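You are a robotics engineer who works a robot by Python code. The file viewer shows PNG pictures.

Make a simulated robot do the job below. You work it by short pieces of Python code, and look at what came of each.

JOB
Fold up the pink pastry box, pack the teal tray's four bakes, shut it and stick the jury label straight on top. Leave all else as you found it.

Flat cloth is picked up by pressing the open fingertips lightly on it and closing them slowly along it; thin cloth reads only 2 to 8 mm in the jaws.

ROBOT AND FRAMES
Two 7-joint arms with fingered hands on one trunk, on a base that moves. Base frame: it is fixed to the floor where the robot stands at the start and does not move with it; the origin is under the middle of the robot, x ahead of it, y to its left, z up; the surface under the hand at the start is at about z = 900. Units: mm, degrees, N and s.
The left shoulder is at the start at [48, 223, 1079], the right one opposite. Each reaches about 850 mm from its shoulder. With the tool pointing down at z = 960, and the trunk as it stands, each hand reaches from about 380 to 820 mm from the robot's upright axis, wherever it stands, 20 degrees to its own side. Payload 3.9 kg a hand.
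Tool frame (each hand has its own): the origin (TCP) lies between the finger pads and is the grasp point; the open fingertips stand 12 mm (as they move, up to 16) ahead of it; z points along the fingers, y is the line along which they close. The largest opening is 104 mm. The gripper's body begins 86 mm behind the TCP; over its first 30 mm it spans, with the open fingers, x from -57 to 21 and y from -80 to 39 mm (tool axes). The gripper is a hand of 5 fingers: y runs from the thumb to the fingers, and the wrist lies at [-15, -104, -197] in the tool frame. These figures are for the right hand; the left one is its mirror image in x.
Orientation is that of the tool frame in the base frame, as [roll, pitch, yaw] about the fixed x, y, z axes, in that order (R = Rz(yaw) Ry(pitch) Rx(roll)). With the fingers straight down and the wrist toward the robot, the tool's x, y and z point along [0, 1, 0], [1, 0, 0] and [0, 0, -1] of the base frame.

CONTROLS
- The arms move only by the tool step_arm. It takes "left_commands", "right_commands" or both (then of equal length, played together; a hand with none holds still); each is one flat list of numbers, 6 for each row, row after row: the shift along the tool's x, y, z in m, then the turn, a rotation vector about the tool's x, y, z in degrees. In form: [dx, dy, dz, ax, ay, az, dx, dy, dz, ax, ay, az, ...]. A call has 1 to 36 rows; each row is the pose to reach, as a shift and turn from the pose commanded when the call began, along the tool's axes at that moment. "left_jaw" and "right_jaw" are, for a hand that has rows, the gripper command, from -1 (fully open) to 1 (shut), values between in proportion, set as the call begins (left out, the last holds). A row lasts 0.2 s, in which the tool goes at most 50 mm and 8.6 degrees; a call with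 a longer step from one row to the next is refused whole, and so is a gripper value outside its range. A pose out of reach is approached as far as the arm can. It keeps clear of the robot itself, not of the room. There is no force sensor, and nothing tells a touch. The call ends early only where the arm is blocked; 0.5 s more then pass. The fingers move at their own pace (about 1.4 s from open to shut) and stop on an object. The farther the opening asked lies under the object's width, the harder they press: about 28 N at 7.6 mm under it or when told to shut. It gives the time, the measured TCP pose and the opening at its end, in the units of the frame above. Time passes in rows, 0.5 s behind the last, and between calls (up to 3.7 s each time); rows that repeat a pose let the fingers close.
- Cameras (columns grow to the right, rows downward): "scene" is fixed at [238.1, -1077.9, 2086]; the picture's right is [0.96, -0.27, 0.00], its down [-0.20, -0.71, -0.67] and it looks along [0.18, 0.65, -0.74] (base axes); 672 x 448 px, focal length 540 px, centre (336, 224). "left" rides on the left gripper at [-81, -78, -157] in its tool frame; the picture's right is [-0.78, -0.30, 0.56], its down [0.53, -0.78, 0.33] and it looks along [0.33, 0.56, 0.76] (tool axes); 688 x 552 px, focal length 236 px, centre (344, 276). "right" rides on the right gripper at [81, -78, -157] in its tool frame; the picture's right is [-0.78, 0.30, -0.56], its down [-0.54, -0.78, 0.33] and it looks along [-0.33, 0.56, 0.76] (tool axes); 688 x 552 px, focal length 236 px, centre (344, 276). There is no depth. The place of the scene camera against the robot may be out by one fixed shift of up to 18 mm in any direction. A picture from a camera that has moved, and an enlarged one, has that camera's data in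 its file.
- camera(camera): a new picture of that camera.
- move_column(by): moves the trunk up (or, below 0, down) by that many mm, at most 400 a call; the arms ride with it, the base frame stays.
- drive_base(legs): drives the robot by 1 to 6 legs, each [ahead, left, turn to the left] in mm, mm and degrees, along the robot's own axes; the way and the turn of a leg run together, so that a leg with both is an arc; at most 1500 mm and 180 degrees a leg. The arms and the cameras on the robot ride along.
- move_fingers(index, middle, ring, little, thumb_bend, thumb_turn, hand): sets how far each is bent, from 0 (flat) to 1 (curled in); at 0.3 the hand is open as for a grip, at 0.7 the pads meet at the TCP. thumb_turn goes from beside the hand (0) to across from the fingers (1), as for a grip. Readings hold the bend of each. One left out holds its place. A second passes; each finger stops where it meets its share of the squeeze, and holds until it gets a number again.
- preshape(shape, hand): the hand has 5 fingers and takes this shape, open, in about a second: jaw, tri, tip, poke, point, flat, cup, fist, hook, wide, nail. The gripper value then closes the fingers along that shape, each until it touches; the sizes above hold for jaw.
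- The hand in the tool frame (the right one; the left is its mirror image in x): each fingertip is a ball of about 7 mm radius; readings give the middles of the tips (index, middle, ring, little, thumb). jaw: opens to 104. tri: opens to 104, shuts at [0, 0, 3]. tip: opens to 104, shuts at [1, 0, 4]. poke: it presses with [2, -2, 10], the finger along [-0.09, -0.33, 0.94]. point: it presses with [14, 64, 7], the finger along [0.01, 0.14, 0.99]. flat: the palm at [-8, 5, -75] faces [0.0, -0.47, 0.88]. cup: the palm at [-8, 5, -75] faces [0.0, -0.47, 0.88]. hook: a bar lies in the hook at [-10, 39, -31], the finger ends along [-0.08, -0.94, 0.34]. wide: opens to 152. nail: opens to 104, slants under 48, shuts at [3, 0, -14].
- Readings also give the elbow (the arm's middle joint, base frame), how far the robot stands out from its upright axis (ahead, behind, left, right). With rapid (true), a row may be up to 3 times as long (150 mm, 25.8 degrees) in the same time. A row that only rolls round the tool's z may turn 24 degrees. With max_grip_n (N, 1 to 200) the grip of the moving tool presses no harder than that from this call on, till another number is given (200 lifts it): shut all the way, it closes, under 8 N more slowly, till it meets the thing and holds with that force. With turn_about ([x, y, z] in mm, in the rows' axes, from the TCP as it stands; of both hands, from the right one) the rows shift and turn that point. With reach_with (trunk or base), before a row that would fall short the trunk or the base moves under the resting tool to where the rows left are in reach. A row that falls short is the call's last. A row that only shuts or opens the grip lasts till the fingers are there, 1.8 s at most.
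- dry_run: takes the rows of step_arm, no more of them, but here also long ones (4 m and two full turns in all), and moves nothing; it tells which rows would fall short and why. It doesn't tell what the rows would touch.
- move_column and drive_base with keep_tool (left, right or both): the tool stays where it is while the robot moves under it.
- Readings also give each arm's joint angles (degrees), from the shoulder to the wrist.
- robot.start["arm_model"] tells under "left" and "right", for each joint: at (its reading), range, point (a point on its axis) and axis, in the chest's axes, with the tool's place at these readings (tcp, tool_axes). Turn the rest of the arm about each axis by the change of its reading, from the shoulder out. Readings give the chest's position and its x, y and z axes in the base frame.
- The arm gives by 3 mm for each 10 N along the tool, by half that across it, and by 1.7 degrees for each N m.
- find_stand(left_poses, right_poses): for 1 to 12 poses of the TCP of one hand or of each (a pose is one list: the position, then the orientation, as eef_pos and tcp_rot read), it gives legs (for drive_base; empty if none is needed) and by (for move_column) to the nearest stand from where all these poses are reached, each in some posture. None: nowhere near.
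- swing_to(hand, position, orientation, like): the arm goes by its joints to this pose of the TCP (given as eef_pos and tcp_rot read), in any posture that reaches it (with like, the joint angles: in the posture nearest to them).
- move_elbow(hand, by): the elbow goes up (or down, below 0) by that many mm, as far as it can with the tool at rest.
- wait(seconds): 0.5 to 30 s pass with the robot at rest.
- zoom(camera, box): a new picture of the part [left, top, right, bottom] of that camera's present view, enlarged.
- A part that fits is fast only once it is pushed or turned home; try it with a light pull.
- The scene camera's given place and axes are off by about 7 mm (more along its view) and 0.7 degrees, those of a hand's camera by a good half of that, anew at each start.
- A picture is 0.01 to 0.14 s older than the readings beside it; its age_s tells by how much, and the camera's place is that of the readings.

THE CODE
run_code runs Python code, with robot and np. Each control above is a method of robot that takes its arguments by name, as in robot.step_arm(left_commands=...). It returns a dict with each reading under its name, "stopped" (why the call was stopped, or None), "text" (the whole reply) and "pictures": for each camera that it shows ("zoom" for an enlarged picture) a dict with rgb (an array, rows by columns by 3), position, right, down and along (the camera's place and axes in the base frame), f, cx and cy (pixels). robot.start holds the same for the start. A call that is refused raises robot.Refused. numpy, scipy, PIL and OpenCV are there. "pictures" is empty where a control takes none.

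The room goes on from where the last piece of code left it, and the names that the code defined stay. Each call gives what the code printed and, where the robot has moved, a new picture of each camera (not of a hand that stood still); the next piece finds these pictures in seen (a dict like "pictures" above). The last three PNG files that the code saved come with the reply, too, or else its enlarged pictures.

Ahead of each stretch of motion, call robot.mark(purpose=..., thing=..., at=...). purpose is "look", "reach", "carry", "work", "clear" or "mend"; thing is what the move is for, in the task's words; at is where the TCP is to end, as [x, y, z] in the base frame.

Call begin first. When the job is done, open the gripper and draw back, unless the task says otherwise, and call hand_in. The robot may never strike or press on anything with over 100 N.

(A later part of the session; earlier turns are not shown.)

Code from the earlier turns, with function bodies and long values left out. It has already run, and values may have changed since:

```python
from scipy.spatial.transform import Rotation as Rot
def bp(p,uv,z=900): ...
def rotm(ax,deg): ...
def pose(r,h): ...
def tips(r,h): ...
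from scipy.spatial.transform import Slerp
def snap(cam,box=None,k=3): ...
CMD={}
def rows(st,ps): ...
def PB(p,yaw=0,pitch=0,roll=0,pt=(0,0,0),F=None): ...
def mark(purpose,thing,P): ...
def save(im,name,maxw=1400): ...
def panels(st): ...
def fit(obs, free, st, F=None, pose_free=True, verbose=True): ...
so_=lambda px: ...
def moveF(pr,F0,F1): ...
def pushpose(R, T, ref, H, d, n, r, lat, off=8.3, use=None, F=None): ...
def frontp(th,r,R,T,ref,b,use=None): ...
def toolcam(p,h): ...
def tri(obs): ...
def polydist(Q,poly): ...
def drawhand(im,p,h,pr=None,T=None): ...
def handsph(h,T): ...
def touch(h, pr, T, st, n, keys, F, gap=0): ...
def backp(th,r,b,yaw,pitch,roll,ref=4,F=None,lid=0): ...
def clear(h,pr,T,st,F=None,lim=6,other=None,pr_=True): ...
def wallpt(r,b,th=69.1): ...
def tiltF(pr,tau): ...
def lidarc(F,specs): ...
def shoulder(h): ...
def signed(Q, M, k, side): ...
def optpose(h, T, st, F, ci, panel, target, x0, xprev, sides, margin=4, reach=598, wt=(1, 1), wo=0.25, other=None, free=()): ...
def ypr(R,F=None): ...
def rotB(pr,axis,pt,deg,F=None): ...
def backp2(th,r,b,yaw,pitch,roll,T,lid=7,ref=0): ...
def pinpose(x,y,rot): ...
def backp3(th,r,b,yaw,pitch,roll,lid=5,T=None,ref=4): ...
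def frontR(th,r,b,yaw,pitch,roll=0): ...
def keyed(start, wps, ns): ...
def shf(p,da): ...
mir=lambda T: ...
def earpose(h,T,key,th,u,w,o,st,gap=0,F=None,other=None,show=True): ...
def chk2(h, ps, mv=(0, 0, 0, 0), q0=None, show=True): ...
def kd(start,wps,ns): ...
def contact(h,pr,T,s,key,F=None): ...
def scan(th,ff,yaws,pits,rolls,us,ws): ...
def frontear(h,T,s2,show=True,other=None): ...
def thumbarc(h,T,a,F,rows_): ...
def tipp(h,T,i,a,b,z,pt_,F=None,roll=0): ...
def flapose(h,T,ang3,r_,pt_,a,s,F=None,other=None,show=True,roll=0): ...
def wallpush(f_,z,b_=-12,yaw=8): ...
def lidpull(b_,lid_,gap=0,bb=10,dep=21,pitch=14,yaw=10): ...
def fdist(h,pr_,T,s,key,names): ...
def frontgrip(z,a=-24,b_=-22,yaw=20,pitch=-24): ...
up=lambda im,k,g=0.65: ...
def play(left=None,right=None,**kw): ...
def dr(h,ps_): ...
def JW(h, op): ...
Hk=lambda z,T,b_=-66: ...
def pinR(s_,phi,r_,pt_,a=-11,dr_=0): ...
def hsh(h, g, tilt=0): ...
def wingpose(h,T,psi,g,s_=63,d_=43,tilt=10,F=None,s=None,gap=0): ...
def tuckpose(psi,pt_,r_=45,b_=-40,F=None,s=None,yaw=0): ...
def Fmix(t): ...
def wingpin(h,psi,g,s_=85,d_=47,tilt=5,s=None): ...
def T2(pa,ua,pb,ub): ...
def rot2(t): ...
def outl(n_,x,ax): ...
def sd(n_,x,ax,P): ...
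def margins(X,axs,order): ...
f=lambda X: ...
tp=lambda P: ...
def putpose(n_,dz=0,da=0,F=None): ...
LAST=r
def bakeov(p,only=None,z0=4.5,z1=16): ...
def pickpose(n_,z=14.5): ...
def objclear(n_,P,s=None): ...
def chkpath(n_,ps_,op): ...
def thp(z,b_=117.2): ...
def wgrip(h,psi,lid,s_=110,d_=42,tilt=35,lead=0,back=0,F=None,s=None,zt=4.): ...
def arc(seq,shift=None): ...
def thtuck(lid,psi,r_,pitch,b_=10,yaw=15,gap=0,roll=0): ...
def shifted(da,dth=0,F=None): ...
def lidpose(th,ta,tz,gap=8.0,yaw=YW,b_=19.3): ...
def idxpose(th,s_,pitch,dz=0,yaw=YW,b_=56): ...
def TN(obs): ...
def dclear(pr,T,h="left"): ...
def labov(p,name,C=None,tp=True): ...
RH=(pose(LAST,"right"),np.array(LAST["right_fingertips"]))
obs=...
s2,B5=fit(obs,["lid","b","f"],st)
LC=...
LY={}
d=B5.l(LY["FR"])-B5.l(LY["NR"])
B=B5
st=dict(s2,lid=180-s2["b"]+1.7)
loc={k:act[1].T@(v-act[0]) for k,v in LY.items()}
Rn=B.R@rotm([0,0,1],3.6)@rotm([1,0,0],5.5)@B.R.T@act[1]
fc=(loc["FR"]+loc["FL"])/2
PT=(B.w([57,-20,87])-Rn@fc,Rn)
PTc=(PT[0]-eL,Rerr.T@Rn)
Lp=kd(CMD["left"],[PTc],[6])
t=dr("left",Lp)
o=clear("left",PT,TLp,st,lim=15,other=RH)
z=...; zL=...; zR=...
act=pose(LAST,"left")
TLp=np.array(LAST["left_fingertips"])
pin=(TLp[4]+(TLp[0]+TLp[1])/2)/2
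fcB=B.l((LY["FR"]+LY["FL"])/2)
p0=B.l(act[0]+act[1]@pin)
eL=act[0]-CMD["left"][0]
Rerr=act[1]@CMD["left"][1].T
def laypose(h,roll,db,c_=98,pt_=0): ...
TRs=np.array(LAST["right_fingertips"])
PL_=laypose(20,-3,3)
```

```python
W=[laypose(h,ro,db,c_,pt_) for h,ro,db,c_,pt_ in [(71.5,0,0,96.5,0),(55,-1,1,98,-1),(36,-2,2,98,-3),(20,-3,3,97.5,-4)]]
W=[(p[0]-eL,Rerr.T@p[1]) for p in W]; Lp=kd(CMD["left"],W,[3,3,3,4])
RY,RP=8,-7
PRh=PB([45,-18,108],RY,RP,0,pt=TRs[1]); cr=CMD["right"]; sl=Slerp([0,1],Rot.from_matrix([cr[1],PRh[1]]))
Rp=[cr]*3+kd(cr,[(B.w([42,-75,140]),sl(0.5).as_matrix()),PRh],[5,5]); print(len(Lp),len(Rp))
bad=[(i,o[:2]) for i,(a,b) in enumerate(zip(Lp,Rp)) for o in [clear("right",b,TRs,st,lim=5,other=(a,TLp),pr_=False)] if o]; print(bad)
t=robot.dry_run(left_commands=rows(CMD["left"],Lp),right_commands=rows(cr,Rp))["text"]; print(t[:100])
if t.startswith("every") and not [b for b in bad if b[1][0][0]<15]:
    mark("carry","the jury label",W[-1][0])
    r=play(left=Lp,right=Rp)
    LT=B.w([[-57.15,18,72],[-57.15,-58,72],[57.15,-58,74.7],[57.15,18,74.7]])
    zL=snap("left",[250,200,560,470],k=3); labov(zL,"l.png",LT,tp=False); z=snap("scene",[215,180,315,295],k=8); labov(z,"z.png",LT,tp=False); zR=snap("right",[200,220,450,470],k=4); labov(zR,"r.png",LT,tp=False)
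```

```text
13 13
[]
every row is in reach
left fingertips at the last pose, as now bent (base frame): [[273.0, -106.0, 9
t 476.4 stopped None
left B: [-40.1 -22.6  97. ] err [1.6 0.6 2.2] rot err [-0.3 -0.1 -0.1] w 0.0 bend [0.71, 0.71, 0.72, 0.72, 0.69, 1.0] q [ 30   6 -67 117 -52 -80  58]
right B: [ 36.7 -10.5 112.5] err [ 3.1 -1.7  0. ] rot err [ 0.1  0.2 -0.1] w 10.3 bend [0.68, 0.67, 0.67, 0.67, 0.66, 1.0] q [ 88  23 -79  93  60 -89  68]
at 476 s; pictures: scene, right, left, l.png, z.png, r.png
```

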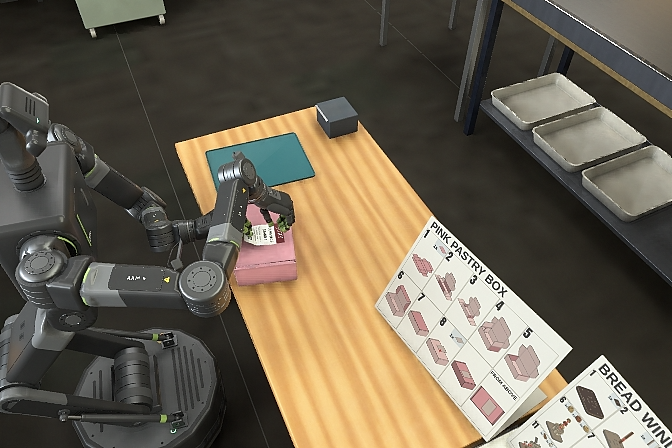

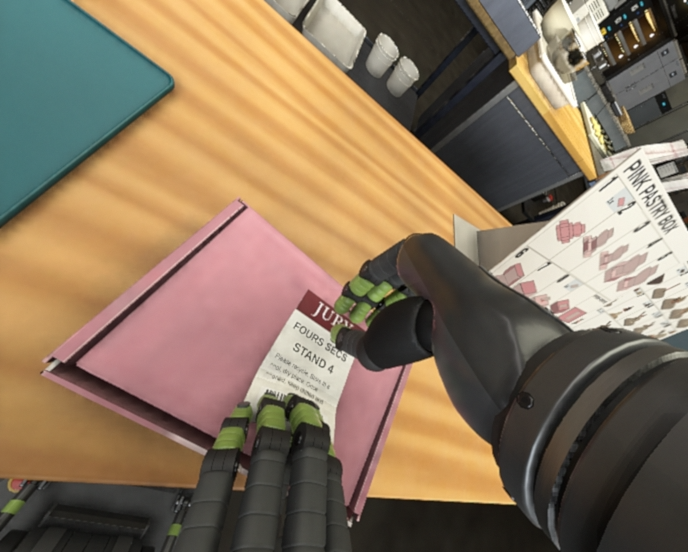

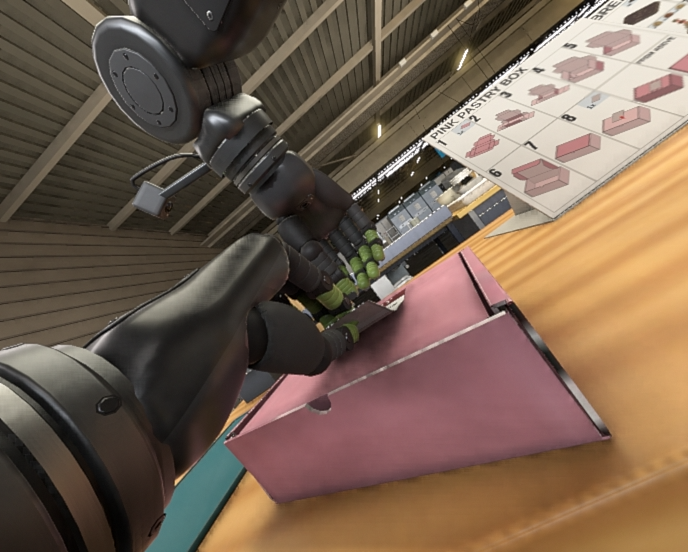

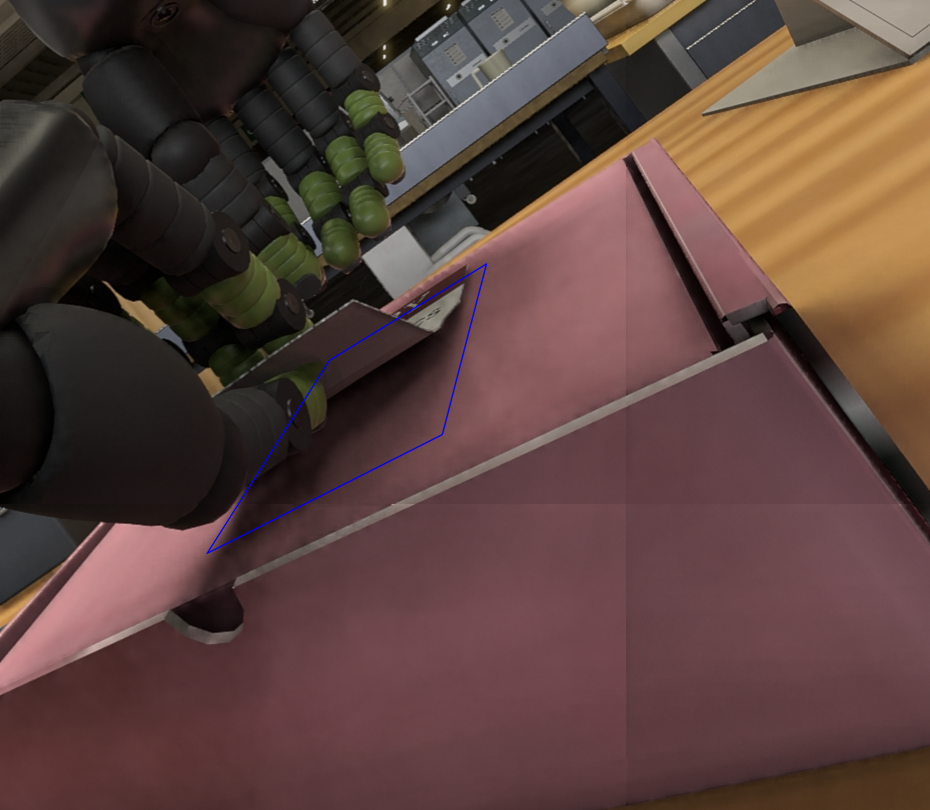

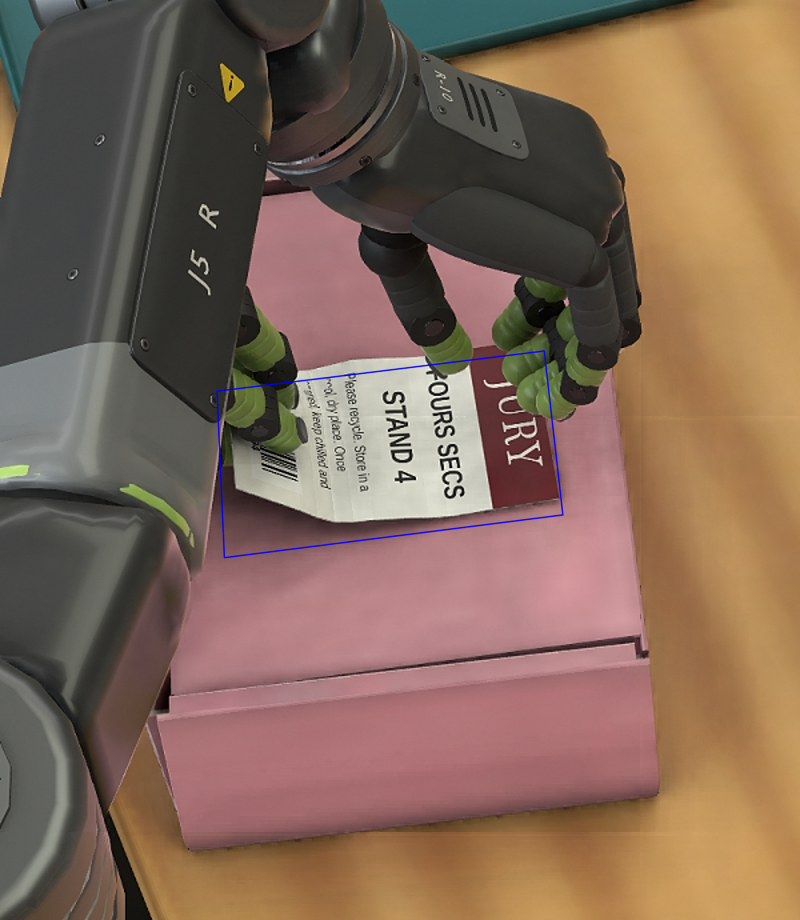

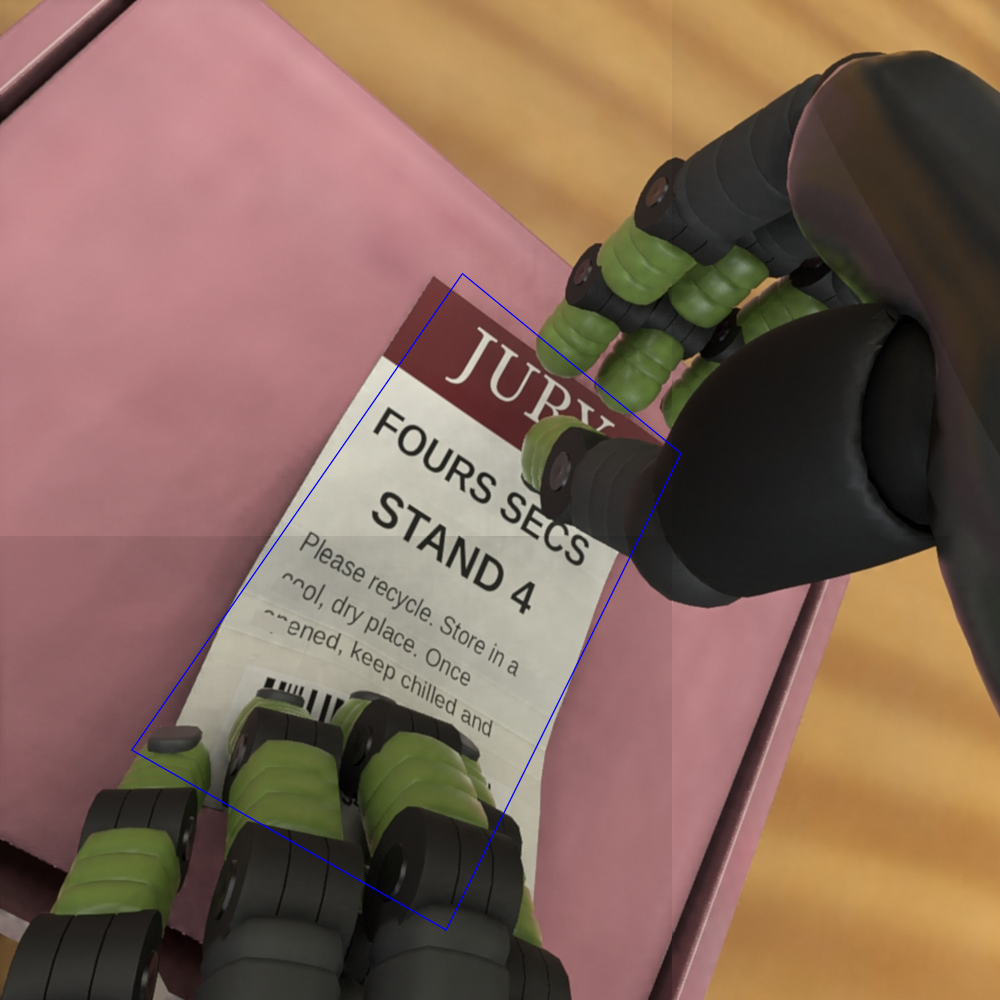

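```python
def onlid(p,uv,dz=0.4):
    M=panels(st)["lid"]; x=bp(p,uv,975.)
    for _ in range(3):
        q=B.l(x); zl=74.9+(q[0]-80)*np.tan(np.radians(1.7)); x=bp(p,uv,900+zl+dz)
    return B.l(x).round(1)
print("FL",onlid(zR,(434,277)),"bandL",onlid(zR,(381,355)),"left edge",onlid(zR,(311,467)),"band pt",onlid(zR,(521,449)))
print("FR",onlid(z,(559,498)),"bandR",onlid(z,(493,510)),"band L",onlid(z,(470,365)),"right edge",onlid(z,(440,516)))
x,e=TN([(z,(559,498)),(zL,(466,266))]); print("FR tri",B.l(x).round(1),e)
x,e=TN([(z,(333,523)),(zL,(433,333)),(zR,(546,752))]); print("kink tri",B.l(x).round(1),e)
x,e=TN([(z,(236,490)),(zL,(353,300))]); print("NR tri",B.l(x).round(1),e)
print("lid back edge",onlid(zR,(264,0),0),onlid(zR,(570,266),0),"scene",onlid(z,(613,380),0),onlid(z,(640,630),0))
print("right wall",B.l(bp(zR,(815,585),976)),B.l(bp(zR,(680,995),976)),"scene",B.l(bp(z,(170,696),976)),B.l(bp(z,(634,645),976)))
```

```text
FL [51.9 23.2 74.5] bandL [29.4 22.7 73.8] left edge [ 1.2 21.  73. ] band pt [ 32.  -18.3  73.9]
FR [ 56.5 -50.2  74.6] bandR [ 33.9 -51.7  73.9] band L [31.  15.9 73.8] right edge [ 15.9 -51.3  73.4]
FR tri [ 56.4 -52.1  77.8] [-0.1 -0.6  0.6  0.1]
kink tri [-19.8 -55.7  81.9] [-0.2 -0.6  0.4  0.5  0.5 -0. ]
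NR tri [-49.4 -57.1 105.5] [-0.2 -0.6  0.6  0. ]
lid back edge [78.5 93.4 74.9] [77.9 -4.3 74.8] scene [79.8  0.7 74.9] [  78.2 -111.5   74.8]
right wall [  51.6 -113.1   76. ] [ -45.7 -116.9   76. ] scene [ -76.3 -117.7   76. ] [  75.6 -118.5   76. ]
at 476 s; pictures: none, as the robot has not moved
```

```python
c=CMD["left"]; pv=c[0]+c[1]@pin; Rz_=rotm([0,0,1],-3.1); Pn=(pv+B.R@np.array([1.5,-0.3,0])-Rz_@c[1]@pin,Rz_@c[1])
mark("carry","the jury label",Pn[0])
r=play(left=kd(c,[Pn],[2]))
zL=snap("left",[250,200,560,470],k=3); labov(zL,"l.png",LT,tp=False); z=snap("scene",[235,205,300,265],k=14); labov(z,"z.png",LT,tp=False); zR=snap("right",[200,220,450,470],k=4); labov(zR,"r.png",LT,tp=False)
```

```text
t 477.2 stopped None
left B: [-38.  -22.5  96.2] err [2.2 1.  1.4] rot err [-0.1  0.2 -0. ] w 0.0 bend [0.7, 0.71, 0.72, 0.72, 0.69, 1.0] q [ 30   8 -66 118 -49 -77  57]
right B: [ 37.   -9.2 113.2] err [ 3.4 -0.4  0.7] rot err [-0.   0.2  0.1] w 10.3 bend [0.68, 0.67, 0.67, 0.67, 0.66, 1.0] q [ 88  23 -79  93  60 -89  68]
at 477 s; pictures: scene, left, l.png, z.png, r.png
```

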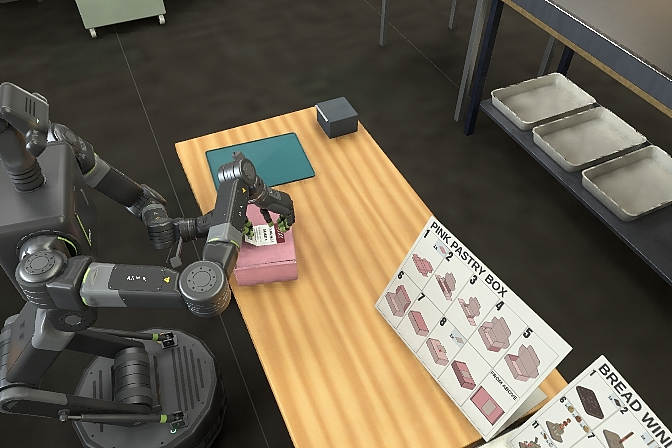

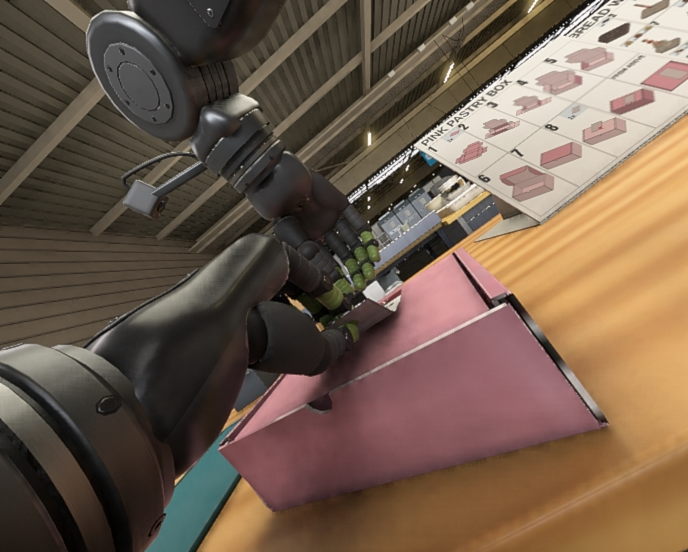

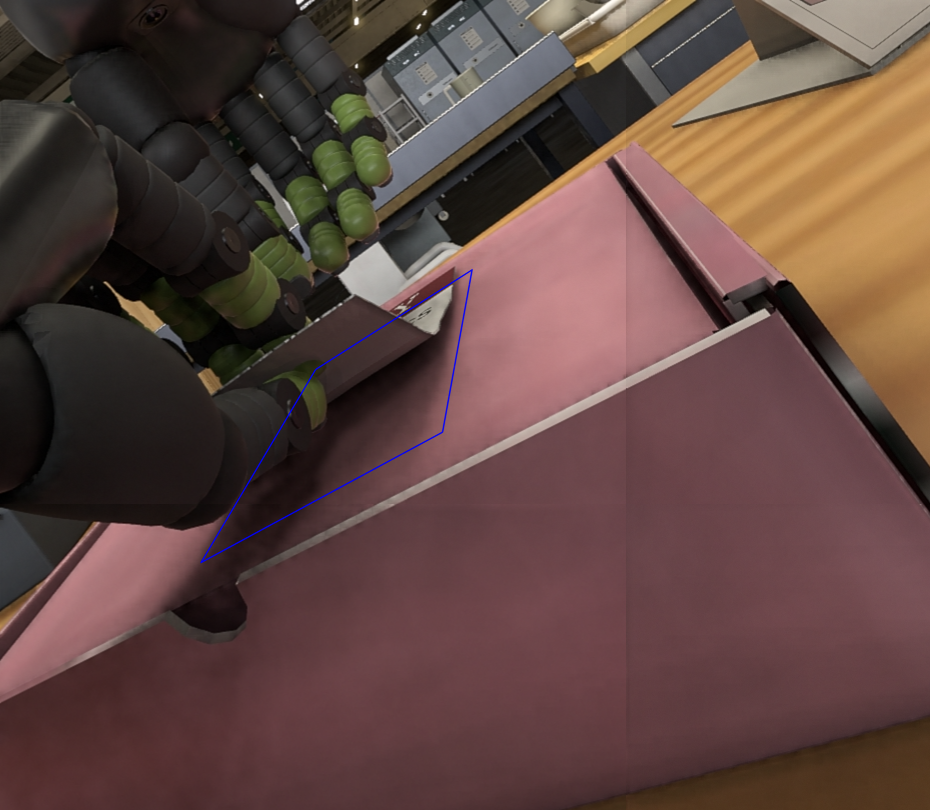

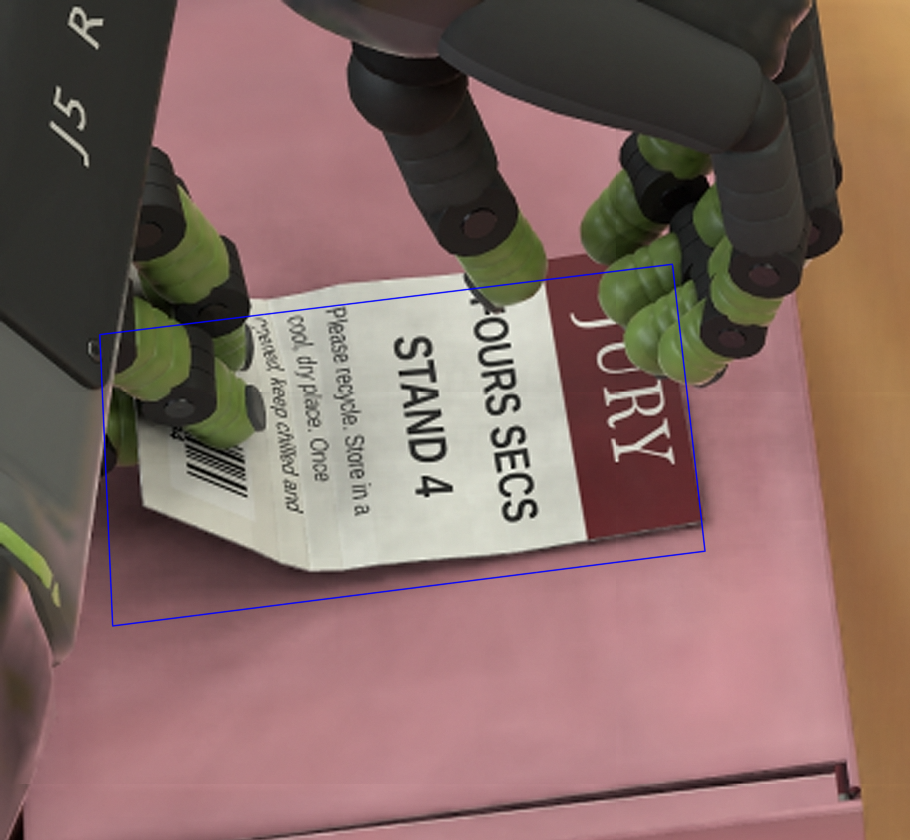

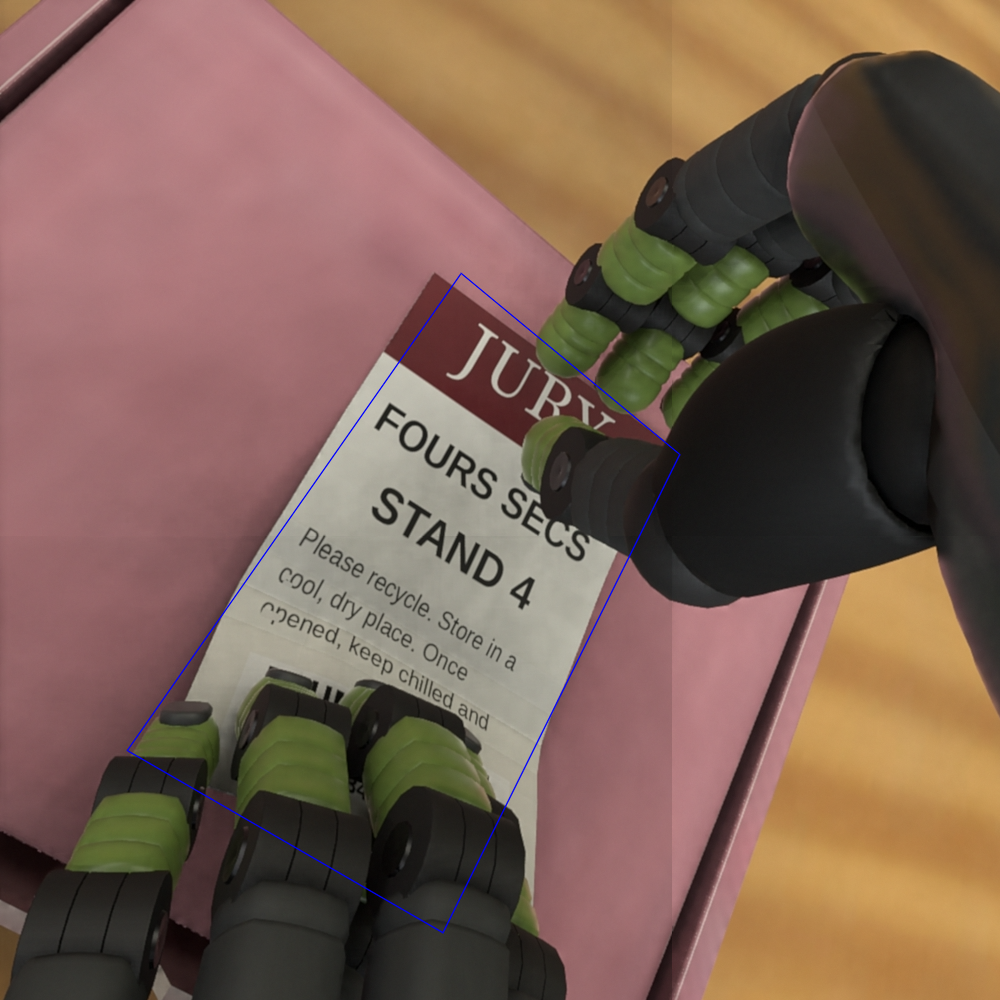

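```python
from scipy.ndimage import map_coordinates, gaussian_filter
def edgefit(p,u0,u1,w=10,n=25):
    im=gaussian_filter(p["rgb"].astype(float),(1,1,0)); u0=np.array(u0,float); u1=np.array(u1,float); d=(u1-u0)/np.linalg.norm(u1-u0); nn=np.array([-d[1],d[0]]); P=[]
    for t_ in np.linspace(0,1,n):
        s=np.arange(-w,w+.01,.25); q=u0+(u1-u0)*t_+s[:,None]*nn
        v=np.stack([map_coordinates(im[...,c_],[q[:,1],q[:,0]],order=1) for c_ in range(3)],1); g=np.linalg.norm(np.gradient(v,axis=0),axis=1)**3
        P.append(u0+(u1-u0)*t_+nn*(g@s)/g.sum())
    return np.array(P)
def heading(p,u0,u1,zf=None,w=10):
    U=edgefit(p,u0,u1,w); X=np.array([B.l(bp(p,u,900+(zf or 74.9+(B.l(bp(p,u,975.))[0]-80)*0.03))) for u in U])[:,:2]; m=X.mean(0); v=np.linalg.svd(X-m)[2]; a=np.degrees(np.arctan2(v[0,1],v[0,0])); return round((a+45)%90-45,2),m.round(1),np.round(np.std((X-m)@v[1]),2),np.round(np.ptp((X-m)@v[0]))
zR=snap("right",[200,220,450,470],k=4)
print("band",heading(zR,(395,359),(515,441)));print("far edge",heading(zR,(442,279),(530,344)));print("left edge",heading(zR,(428,283),(345,415)));print("lid back",heading(zR,(272,8),(560,256)));print("lid right edge",heading(zR,(805,590),(665,990),w=5))
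print("scene band",heading(z,(548,305),(585,530)));print("scene right edge",heading(z,(500,553),(690,523),w=6));print("scene lid back",heading(z,(798,320),(853,750)));print("scene wall",heading(z,(300,838),(830,776),zf=76,w=4))
```

```text
band (np.float64(3.13), array([31.8,  1.6]), np.float64(0.02), np.float64(36.0))
far edge (np.float64(3.0), array([54.1,  7.3]), np.float64(0.02), np.float64(28.0))
left edge (np.float64(2.8), array([31.7, 22.4]), np.float64(0.04), np.float64(36.0))
lid back (np.float64(0.3), array([78.8, 46.5]), np.float64(0.06), np.float64(92.0))
lid right edge (np.float64(2.83), array([  -0.8, -114.3]), np.float64(0.56), np.float64(96.0))
scene band (np.float64(2.84), array([ 33.2, -18.5]), np.float64(0.03), np.float64(60.0))
scene right edge (np.float64(1.2), array([ 36.4, -51. ]), np.float64(0.23), np.float64(37.0))
scene lid back (np.float64(0.02), array([ 80.8, -57. ]), np.float64(0.12), np.float64(111.0))
scene wall (np.float64(0.5), array([  25.8, -117.4]), np.float64(0.32), np.float64(100.0))
at 477 s; pictures: 1938_zoom.png, 1939_zoom.png, 1940_zoom.png
```

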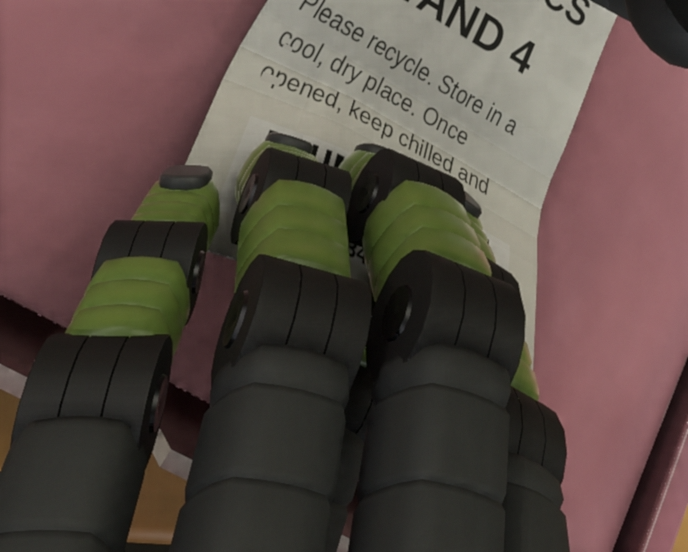

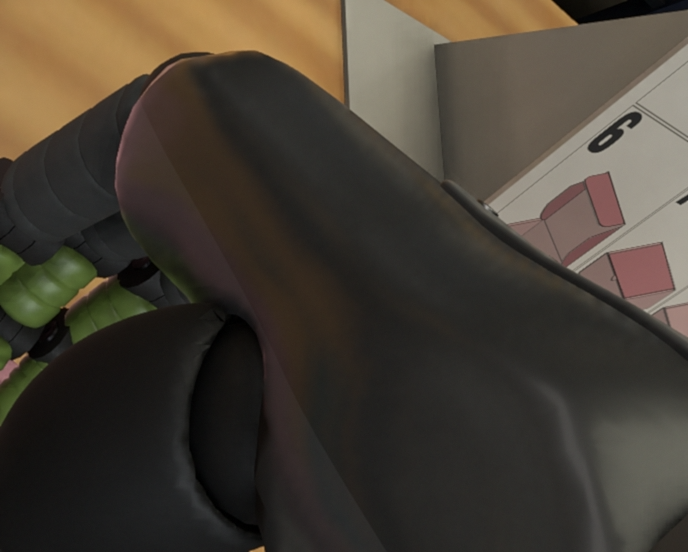

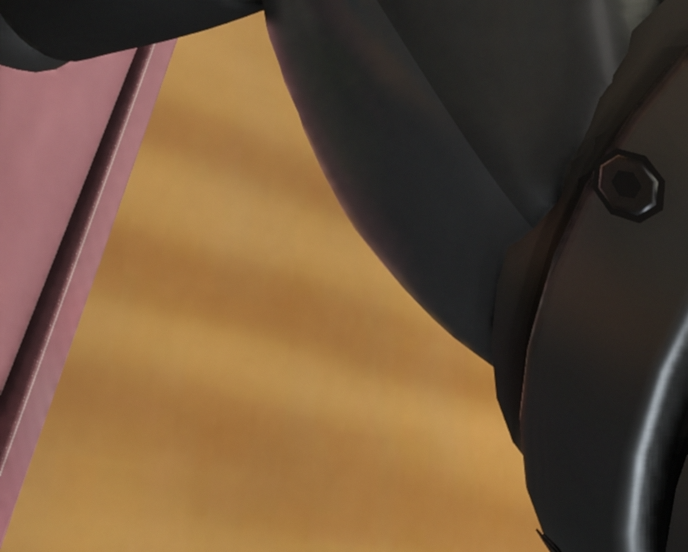

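```python
TRs=np.array(LAST["right_fingertips"]); eR=B.R@np.array([3,-0.8,0.4])
def lidz(a): return 74.9+(a-80)*0.03
def dab(a,b,dz,yaw=4,pt_=-6,roll=None):
    P=PB([a,b,lidz(a)+7.5+dz],yaw,pt_,RO if roll is None else roll,pt=TRs[1]); return (P[0]-eR,P[1])
for ro in (-5,5): P=dab(42,-6,0,roll=ro); print(ro,B.l(P[0]+eR+TRs@P[1].T).round(1).tolist())
RO=min((-5,5),key=lambda ro:np.ptp(B.l(dab(42,-6,0,roll=ro)[0]+TRs[:3]@dab(42,-6,0,roll=ro)[1].T)[:,2])); print(RO)
P1=dab(41,-6,-3.5); Rp=kd(CMD["right"],[dab(41,-6,8),P1],[3,2]); LHn=(pose(LAST,"left"),TLp); clear("right",P1,TRs,st,lim=15,other=LHn); t=dr("right",Rp); print(t)
c=CMD["left"]; T16=JW("left",16)
Lp=[(c[0]+B.R@np.array([-0.5,0,1.5]),c[1]),(c[0]+B.R@np.array([-2,0,4]),c[1])]+kd((c[0]+B.R@np.array([-2,0,4]),c[1]),[(c[0]+B.R@np.array([-48,0,12.]),c[1])],[4])
for a in Lp[1::2]: clear("left",(a[0]+eL,a[1]),T16,st,lim=15,other=(P1,TRs))
t2=dr("left",Lp); print(t2)
if t.startswith("every") and t2.startswith("every"):
    mark("work","the jury label",P1[0]); r=play(right=Rp)
    if not r["stopped"]:
        mark("clear","the jury label",Lp[-1][0]); r=play(left=Lp,left_jaw=0.68)
    zL=snap("left",[280,230,520,440],k=4); save(up(zL["rgb"],1,0.7),"l.png"); z=snap("scene",[235,205,300,265],k=14); labov(z,"z.png",LT,tp=False); zR=snap("right",[200,240,450,490],k=4); labov(zR,"r.png",LT,tp=False)
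```

```text
-5 [[41.3, 11.0, 79.1], [42.0, -6.0, 81.3], [45.0, -21.8, 85.6], [48.7, -36.6, 98.8], [19.3, 3.0, 82.9]]
5 [[41.3, 11.1, 82.1], [42.0, -6.0, 81.3], [45.1, -22.3, 82.7], [48.9, -39.2, 93.2], [19.3, 2.6, 84.7]]
5
   middle3/lid- -4; thumb2/other middle2 24
every row is in reach
   thumb2/lid- 7; thumb2/tuck+ 8; thumb2/f+ 8; ring2/other thumb1 16
   thumb3/f+ 8; thumb3/lid- 12; thumb3/tuck- 12
   thumb3/f- 14
every row is in reach
t 478.6 stopped None
left B: [-38.1 -22.5  96.4] err [2.1 1.  1.6] rot err [-0.  -0.   0.2] w 0.0 bend [0.71, 0.71, 0.72, 0.72, 0.69, 1.0] q [ 30   8 -66 118 -49 -77  57]
right B: [29.3  3.4 86.8] err [ 2.1 -1.   4.3] rot err [ 0.4 -0.2 -0. ] w 10.3 bend [0.69, 0.69, 0.67, 0.67, 0.66, 1.0] q [ 84  24 -79  96  55 -86  76]
t 481.2 stopped None
left B: [-86.4 -23.4 108.8] err [1.9 0.1 2. ] rot err [-0.1 -0.  -0. ] w 17.3 bend [0.64, 0.64, 0.64, 0.64, 0.63, 1.0] q [ 27   8 -70 127 -53 -83  53]
right B: [28.9  3.1 88. ] err [ 1.7 -1.2  5.5] rot err [ 0.4 -0.2 -0. ] w 8.8 bend [0.66, 0.67, 0.67, 0.67, 0.66, 1.0] q [ 84  24 -79  97  55 -86  77]
at 481 s; pictures: scene, right, left, l.png, z.png, r.png
```

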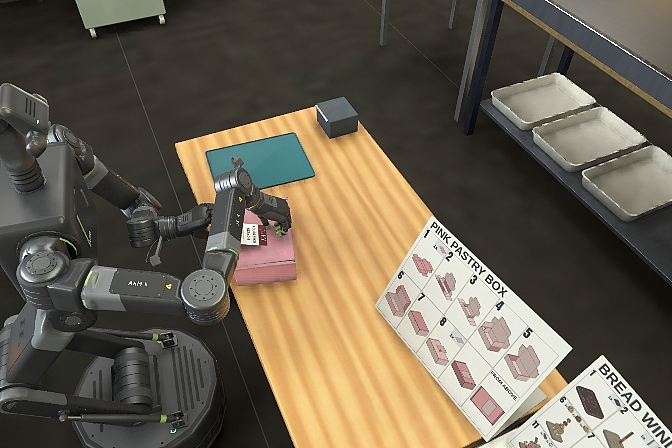

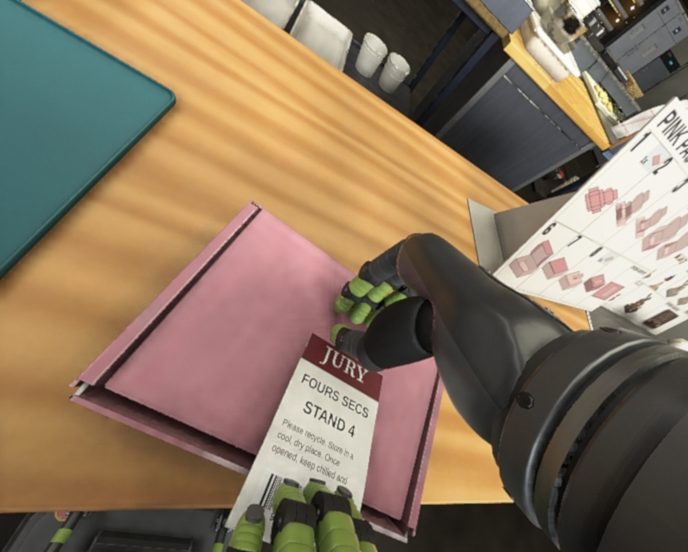

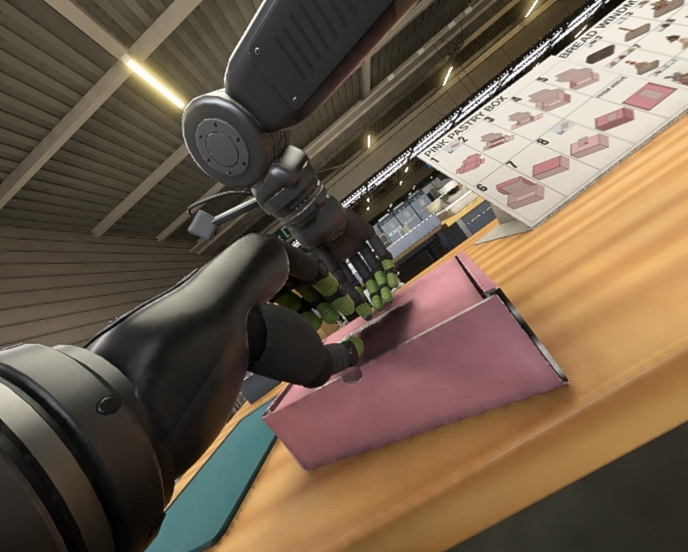

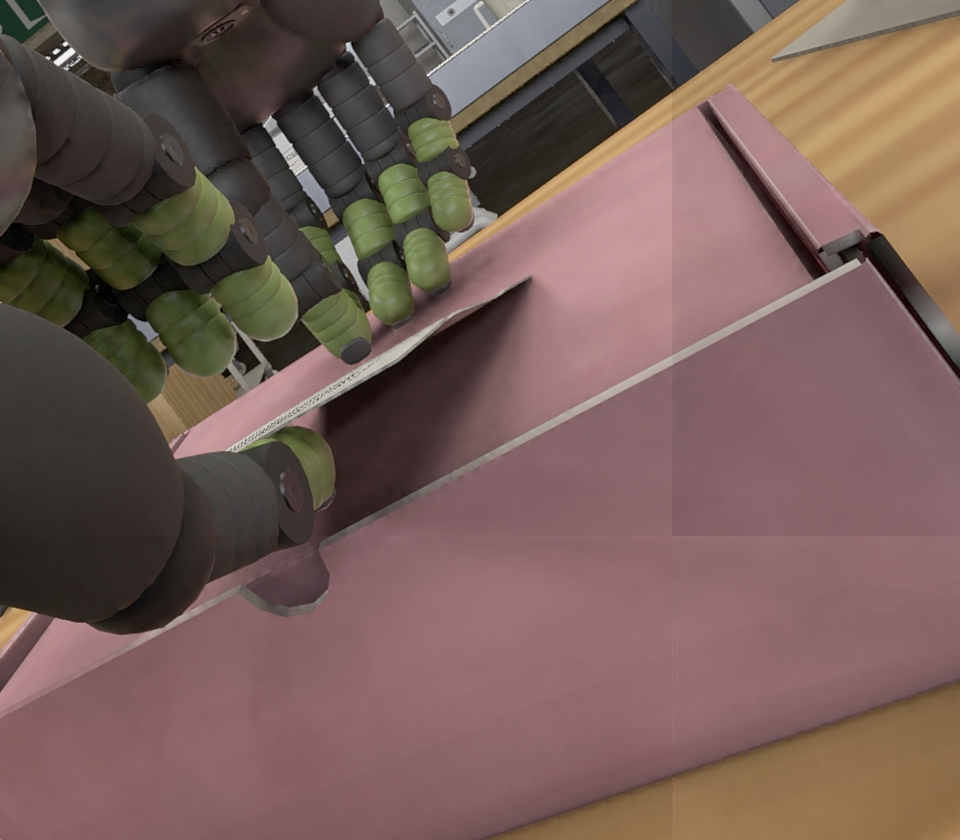

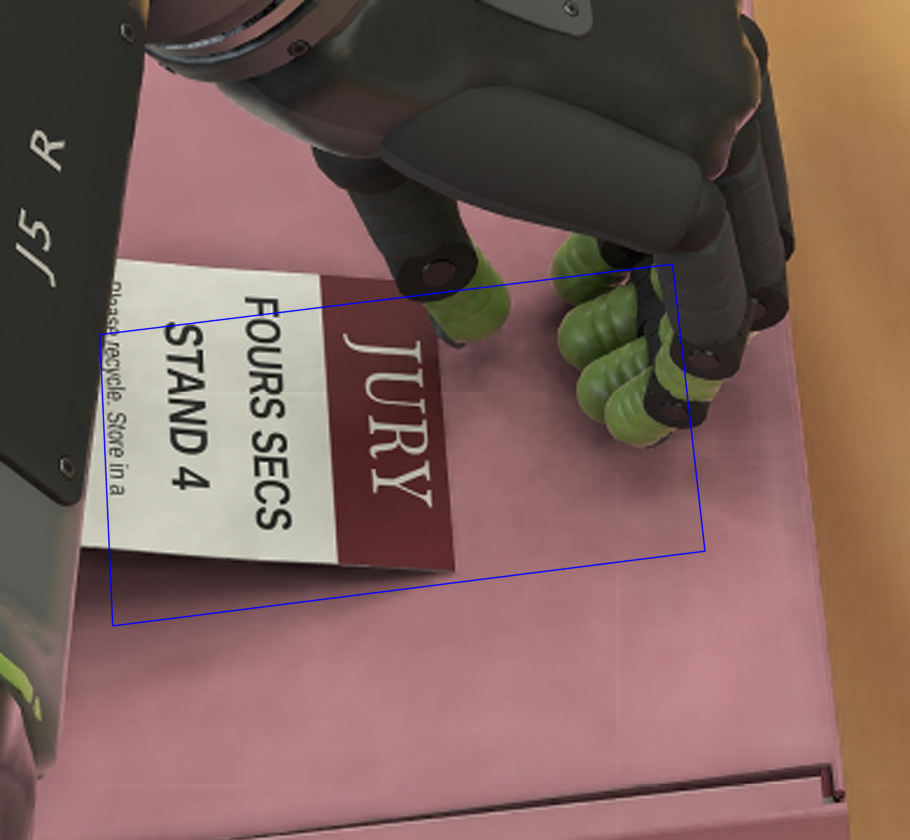

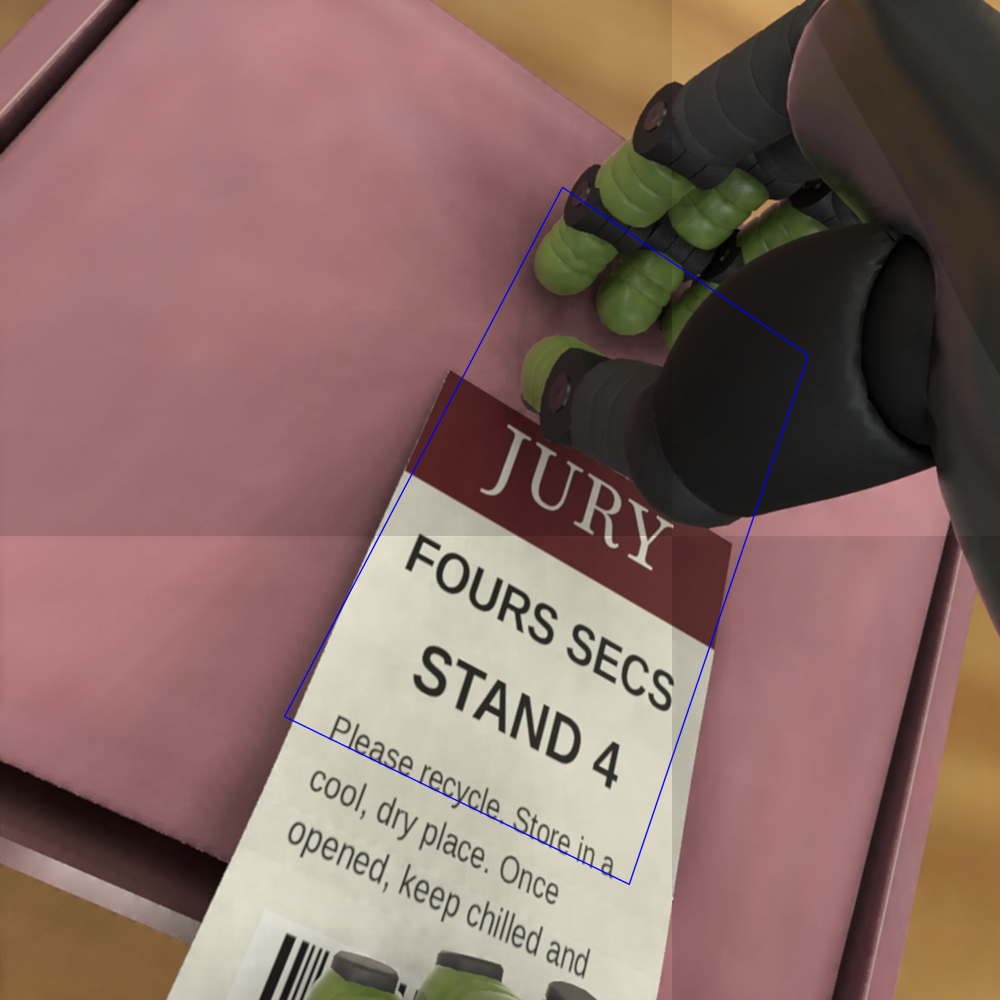

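```python
za=snap("left",[322,285,422,365],k=10); save(up(za["rgb"],1,0.6),"za.png")
zb=snap("right",[195,400,405,552],k=5); save(up(zb["rgb"],1,0.7),"zb.png")
print(B.l(tips(LAST,"left")).round(1)); print(B.l(tips(LAST,"right")).round(1)); print(TLp)
print("FL",onlid(zR,(450,370)),"FR",onlid(zR,(732,543)),onlid(z,(455,571)))
x,e=TN([(z,(455,571)),(zR,(732,543)),(zL,(531,277))]); print("FR tri",B.l(x).round(1),e)
print(LAST["text"])
```

```text
[[-73.8 -29.1 118.5]
 [-74.8 -12.1 118.4]
 [-78.    3.7 122.4]
 [-87.6  18.4 132.5]
 [-95.1 -23.5  93.3]]
[[ 39.4  10.8  83.3]
 [ 40.5  -6.9  81.9]
 [ 42.7 -22.7  84.1]
 [ 46.6 -39.7  94.5]
 [ 17.    2.2  86.2]]
[[ -7.    3.7   4.4]
 [ 10.7   3.6   4. ]
 [ 27.1   0.2   0.7]
 [ 42.    2.3 -11.3]
 [ -1.2  -6.8   1.6]]
FL [ 8.5 21.  73.2] FR [  8.2 -55.1  73.2] [  8.9 -54.7  73.2]
FR tri [  8.8 -55.7  75.3] [-0.2 -0.6  1.8 -0.1  0.1  1.8]
t: 481.2
left_eef_pos: [220.8, -94.1, 1008.8]
left_tcp_rot: [127.0, -2.9, 86.8]
left_width: 17.3
left_shape: jaw
left_bend: [0.64, 0.64, 0.64, 0.64, 0.63, 1.0]
left_fingertips: [[-6.0, 15.3, 3.7], [11.0, 14.6, 4.3], [27.2, 15.8, 0.7], [42.9, 18.1, -11.8], [-0.3, -17.6, 2.4]]
left_joint angles: [26.8, 7.9, -69.5, 126.7, -53.1, -82.9, 52.8]
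left_elbow: [-31.8, 188.8, 893.4]
right_eef_pos: [338.4, -81.6, 988.0]
right_tcp_rot: [-174.2, -5.4, 87.1]
right_width: 8.8
right_shape: jaw
right_bend: [0.66, 0.67, 0.67, 0.67, 0.66, 1.0]
right_fingertips: [[6.5, 11.5, 4.2], [-11.3, 11.3, 3.9], [-27.0, 12.1, 0.1], [-43.1, 13.5, -12.0], [-0.3, -11.7, 3.0]]
right_joint angles: [84.5, 24.1, -78.8, 96.6, 55.2, -86.3, 76.6]
right_elbow: [146.2, -391.6, 1149.6]
left joints allow a turn about the tool's z of: [270.0, -30.0]
trunk travel left (down, up): [-299.0, 92.0]
robot x, y, heading: [-187.8, -66.6, 1.9]
stands out: [579.0, 368.0, 325.0, 406.0]
chest position: [-207.7, -66.9, 1185.2]
chest axes: [[0.9988, 0.0368, -0.0322], [-0.0368, 0.9993, 0.0003], [0.0322, 0.0009, 0.9995]]
at 481 s; pictures: za.png, zb.png
```

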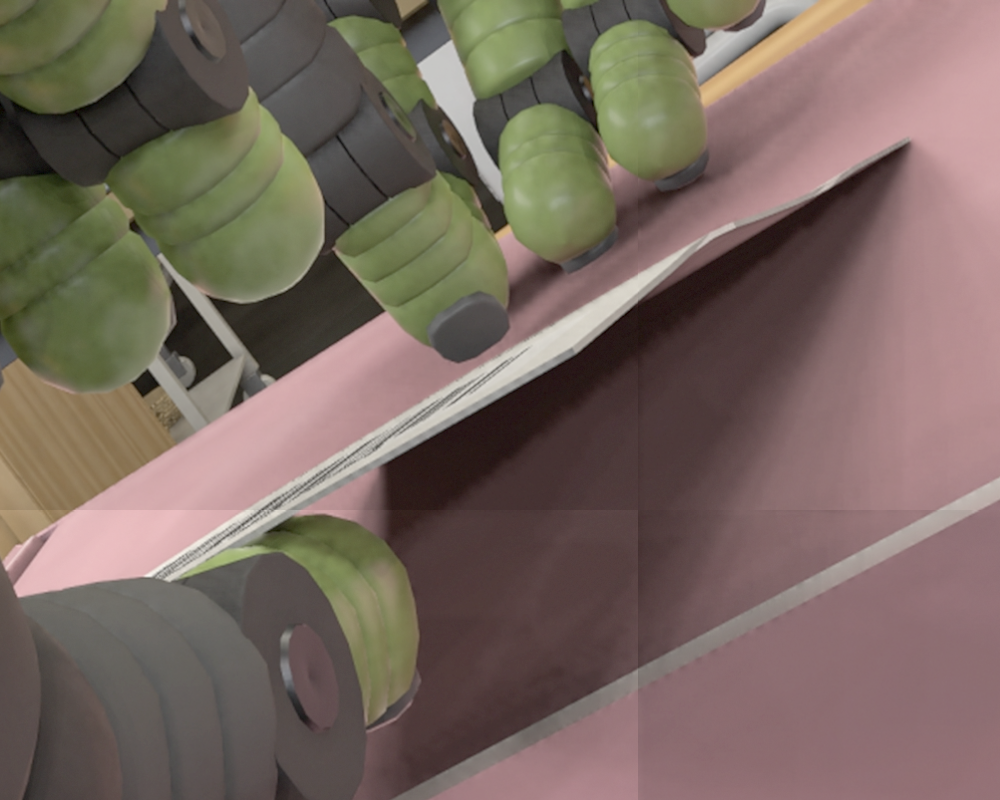

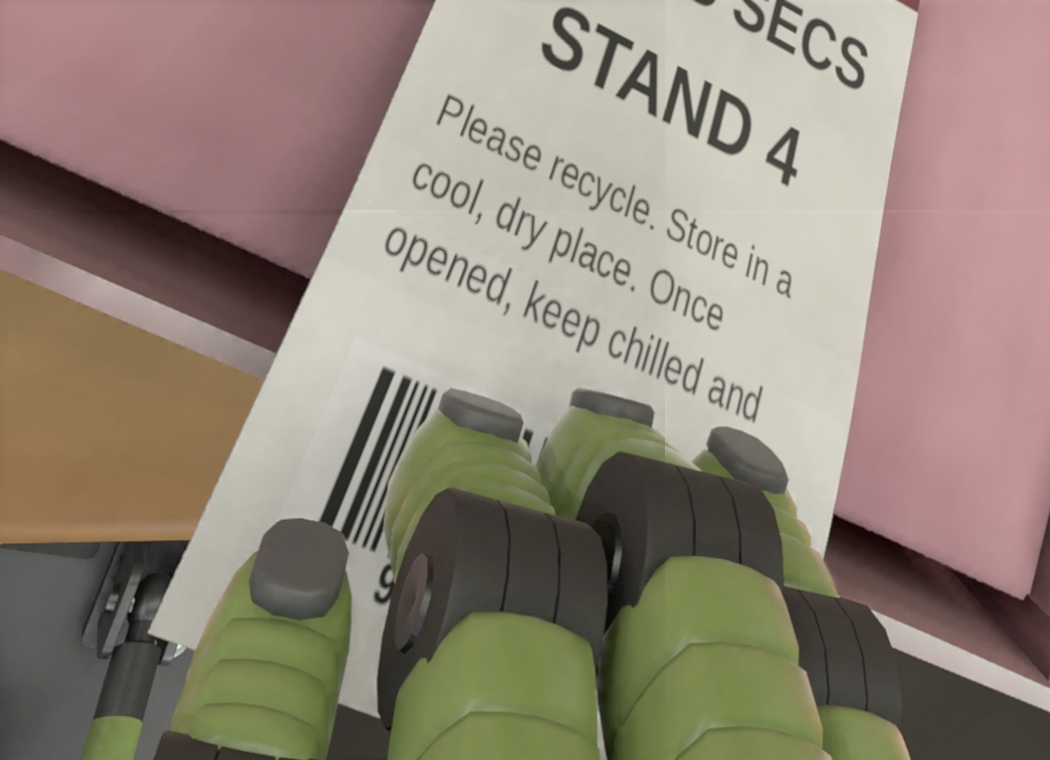

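```python
def atb(p,uv,b_):
    x0=B.l(bp(p,uv,950.)); x1=B.l(bp(p,uv,1050.)); t_=(b_-x0[1])/(x1[1]-x0[1]); return (x0+t_*(x1-x0)).round(1)
for uv in [(575,352),(700,240),(733,226),(812,195),(910,140)]: print(uv,atb(za,uv,-55.7))
for uv in [(150,632),(290,320),(345,205),(433,0)]: print(uv,atb(zb,uv,20.5))
for uv in [(826,555),(850,400),(878,245),(916,10)]: print(uv,atb(zb,uv,-55.7))
N,C,r_=handsph("left",np.array(LAST["left_fingertips"])); P,R=pose(LAST,"left"); Q=B.l(C@R.T+P); print(np.c_[Q,r_][np.isin(N,["thumb3","thumb2"])].round(1))
```

```text
(575, 352) [-99.6 -55.7 103.6]
(700, 240) [-64.4 -55.7  97.2]
(733, 226) [-55.3 -55.7  94.5]
(812, 195) [-30.2 -55.7  87.1]
(910, 140) [ 14.9 -55.7  75.4]
(150, 632) [-103.8   20.5   97.2]
(290, 320) [-78.6  20.5  91.1]
(345, 205) [-67.   20.5  89.7]
(433, 0) [-43.9  20.5  82.3]
(826, 555) [-78.1 -55.7  95.3]
(850, 400) [-63.2 -55.7  90.9]
(878, 245) [-45.6 -55.7  86.6]
(916, 10) [-13.5 -55.7  77.6]
[[-145.3  -33.   109.    11. ]
 [-140.5  -32.3  106.5   10.9]
 [-135.8  -31.6  104.    10.8]
 [-131.   -30.9  101.6   10.8]
 [-126.2  -30.1   99.1   10.7]
 [-121.4  -29.4   96.6   10.6]
 [-116.6  -28.7   94.1   10.5]
 [-116.6  -28.7   94.1    9.5]
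 [-111.2  -27.4   93.9    9.2]
 [-105.8  -26.1   93.7    9. ]
 [-100.4  -24.8   93.5    8.8]
 [ -95.1  -23.5   93.3    8.5]]
at 481 s; pictures: none, as the robot has not moved
```

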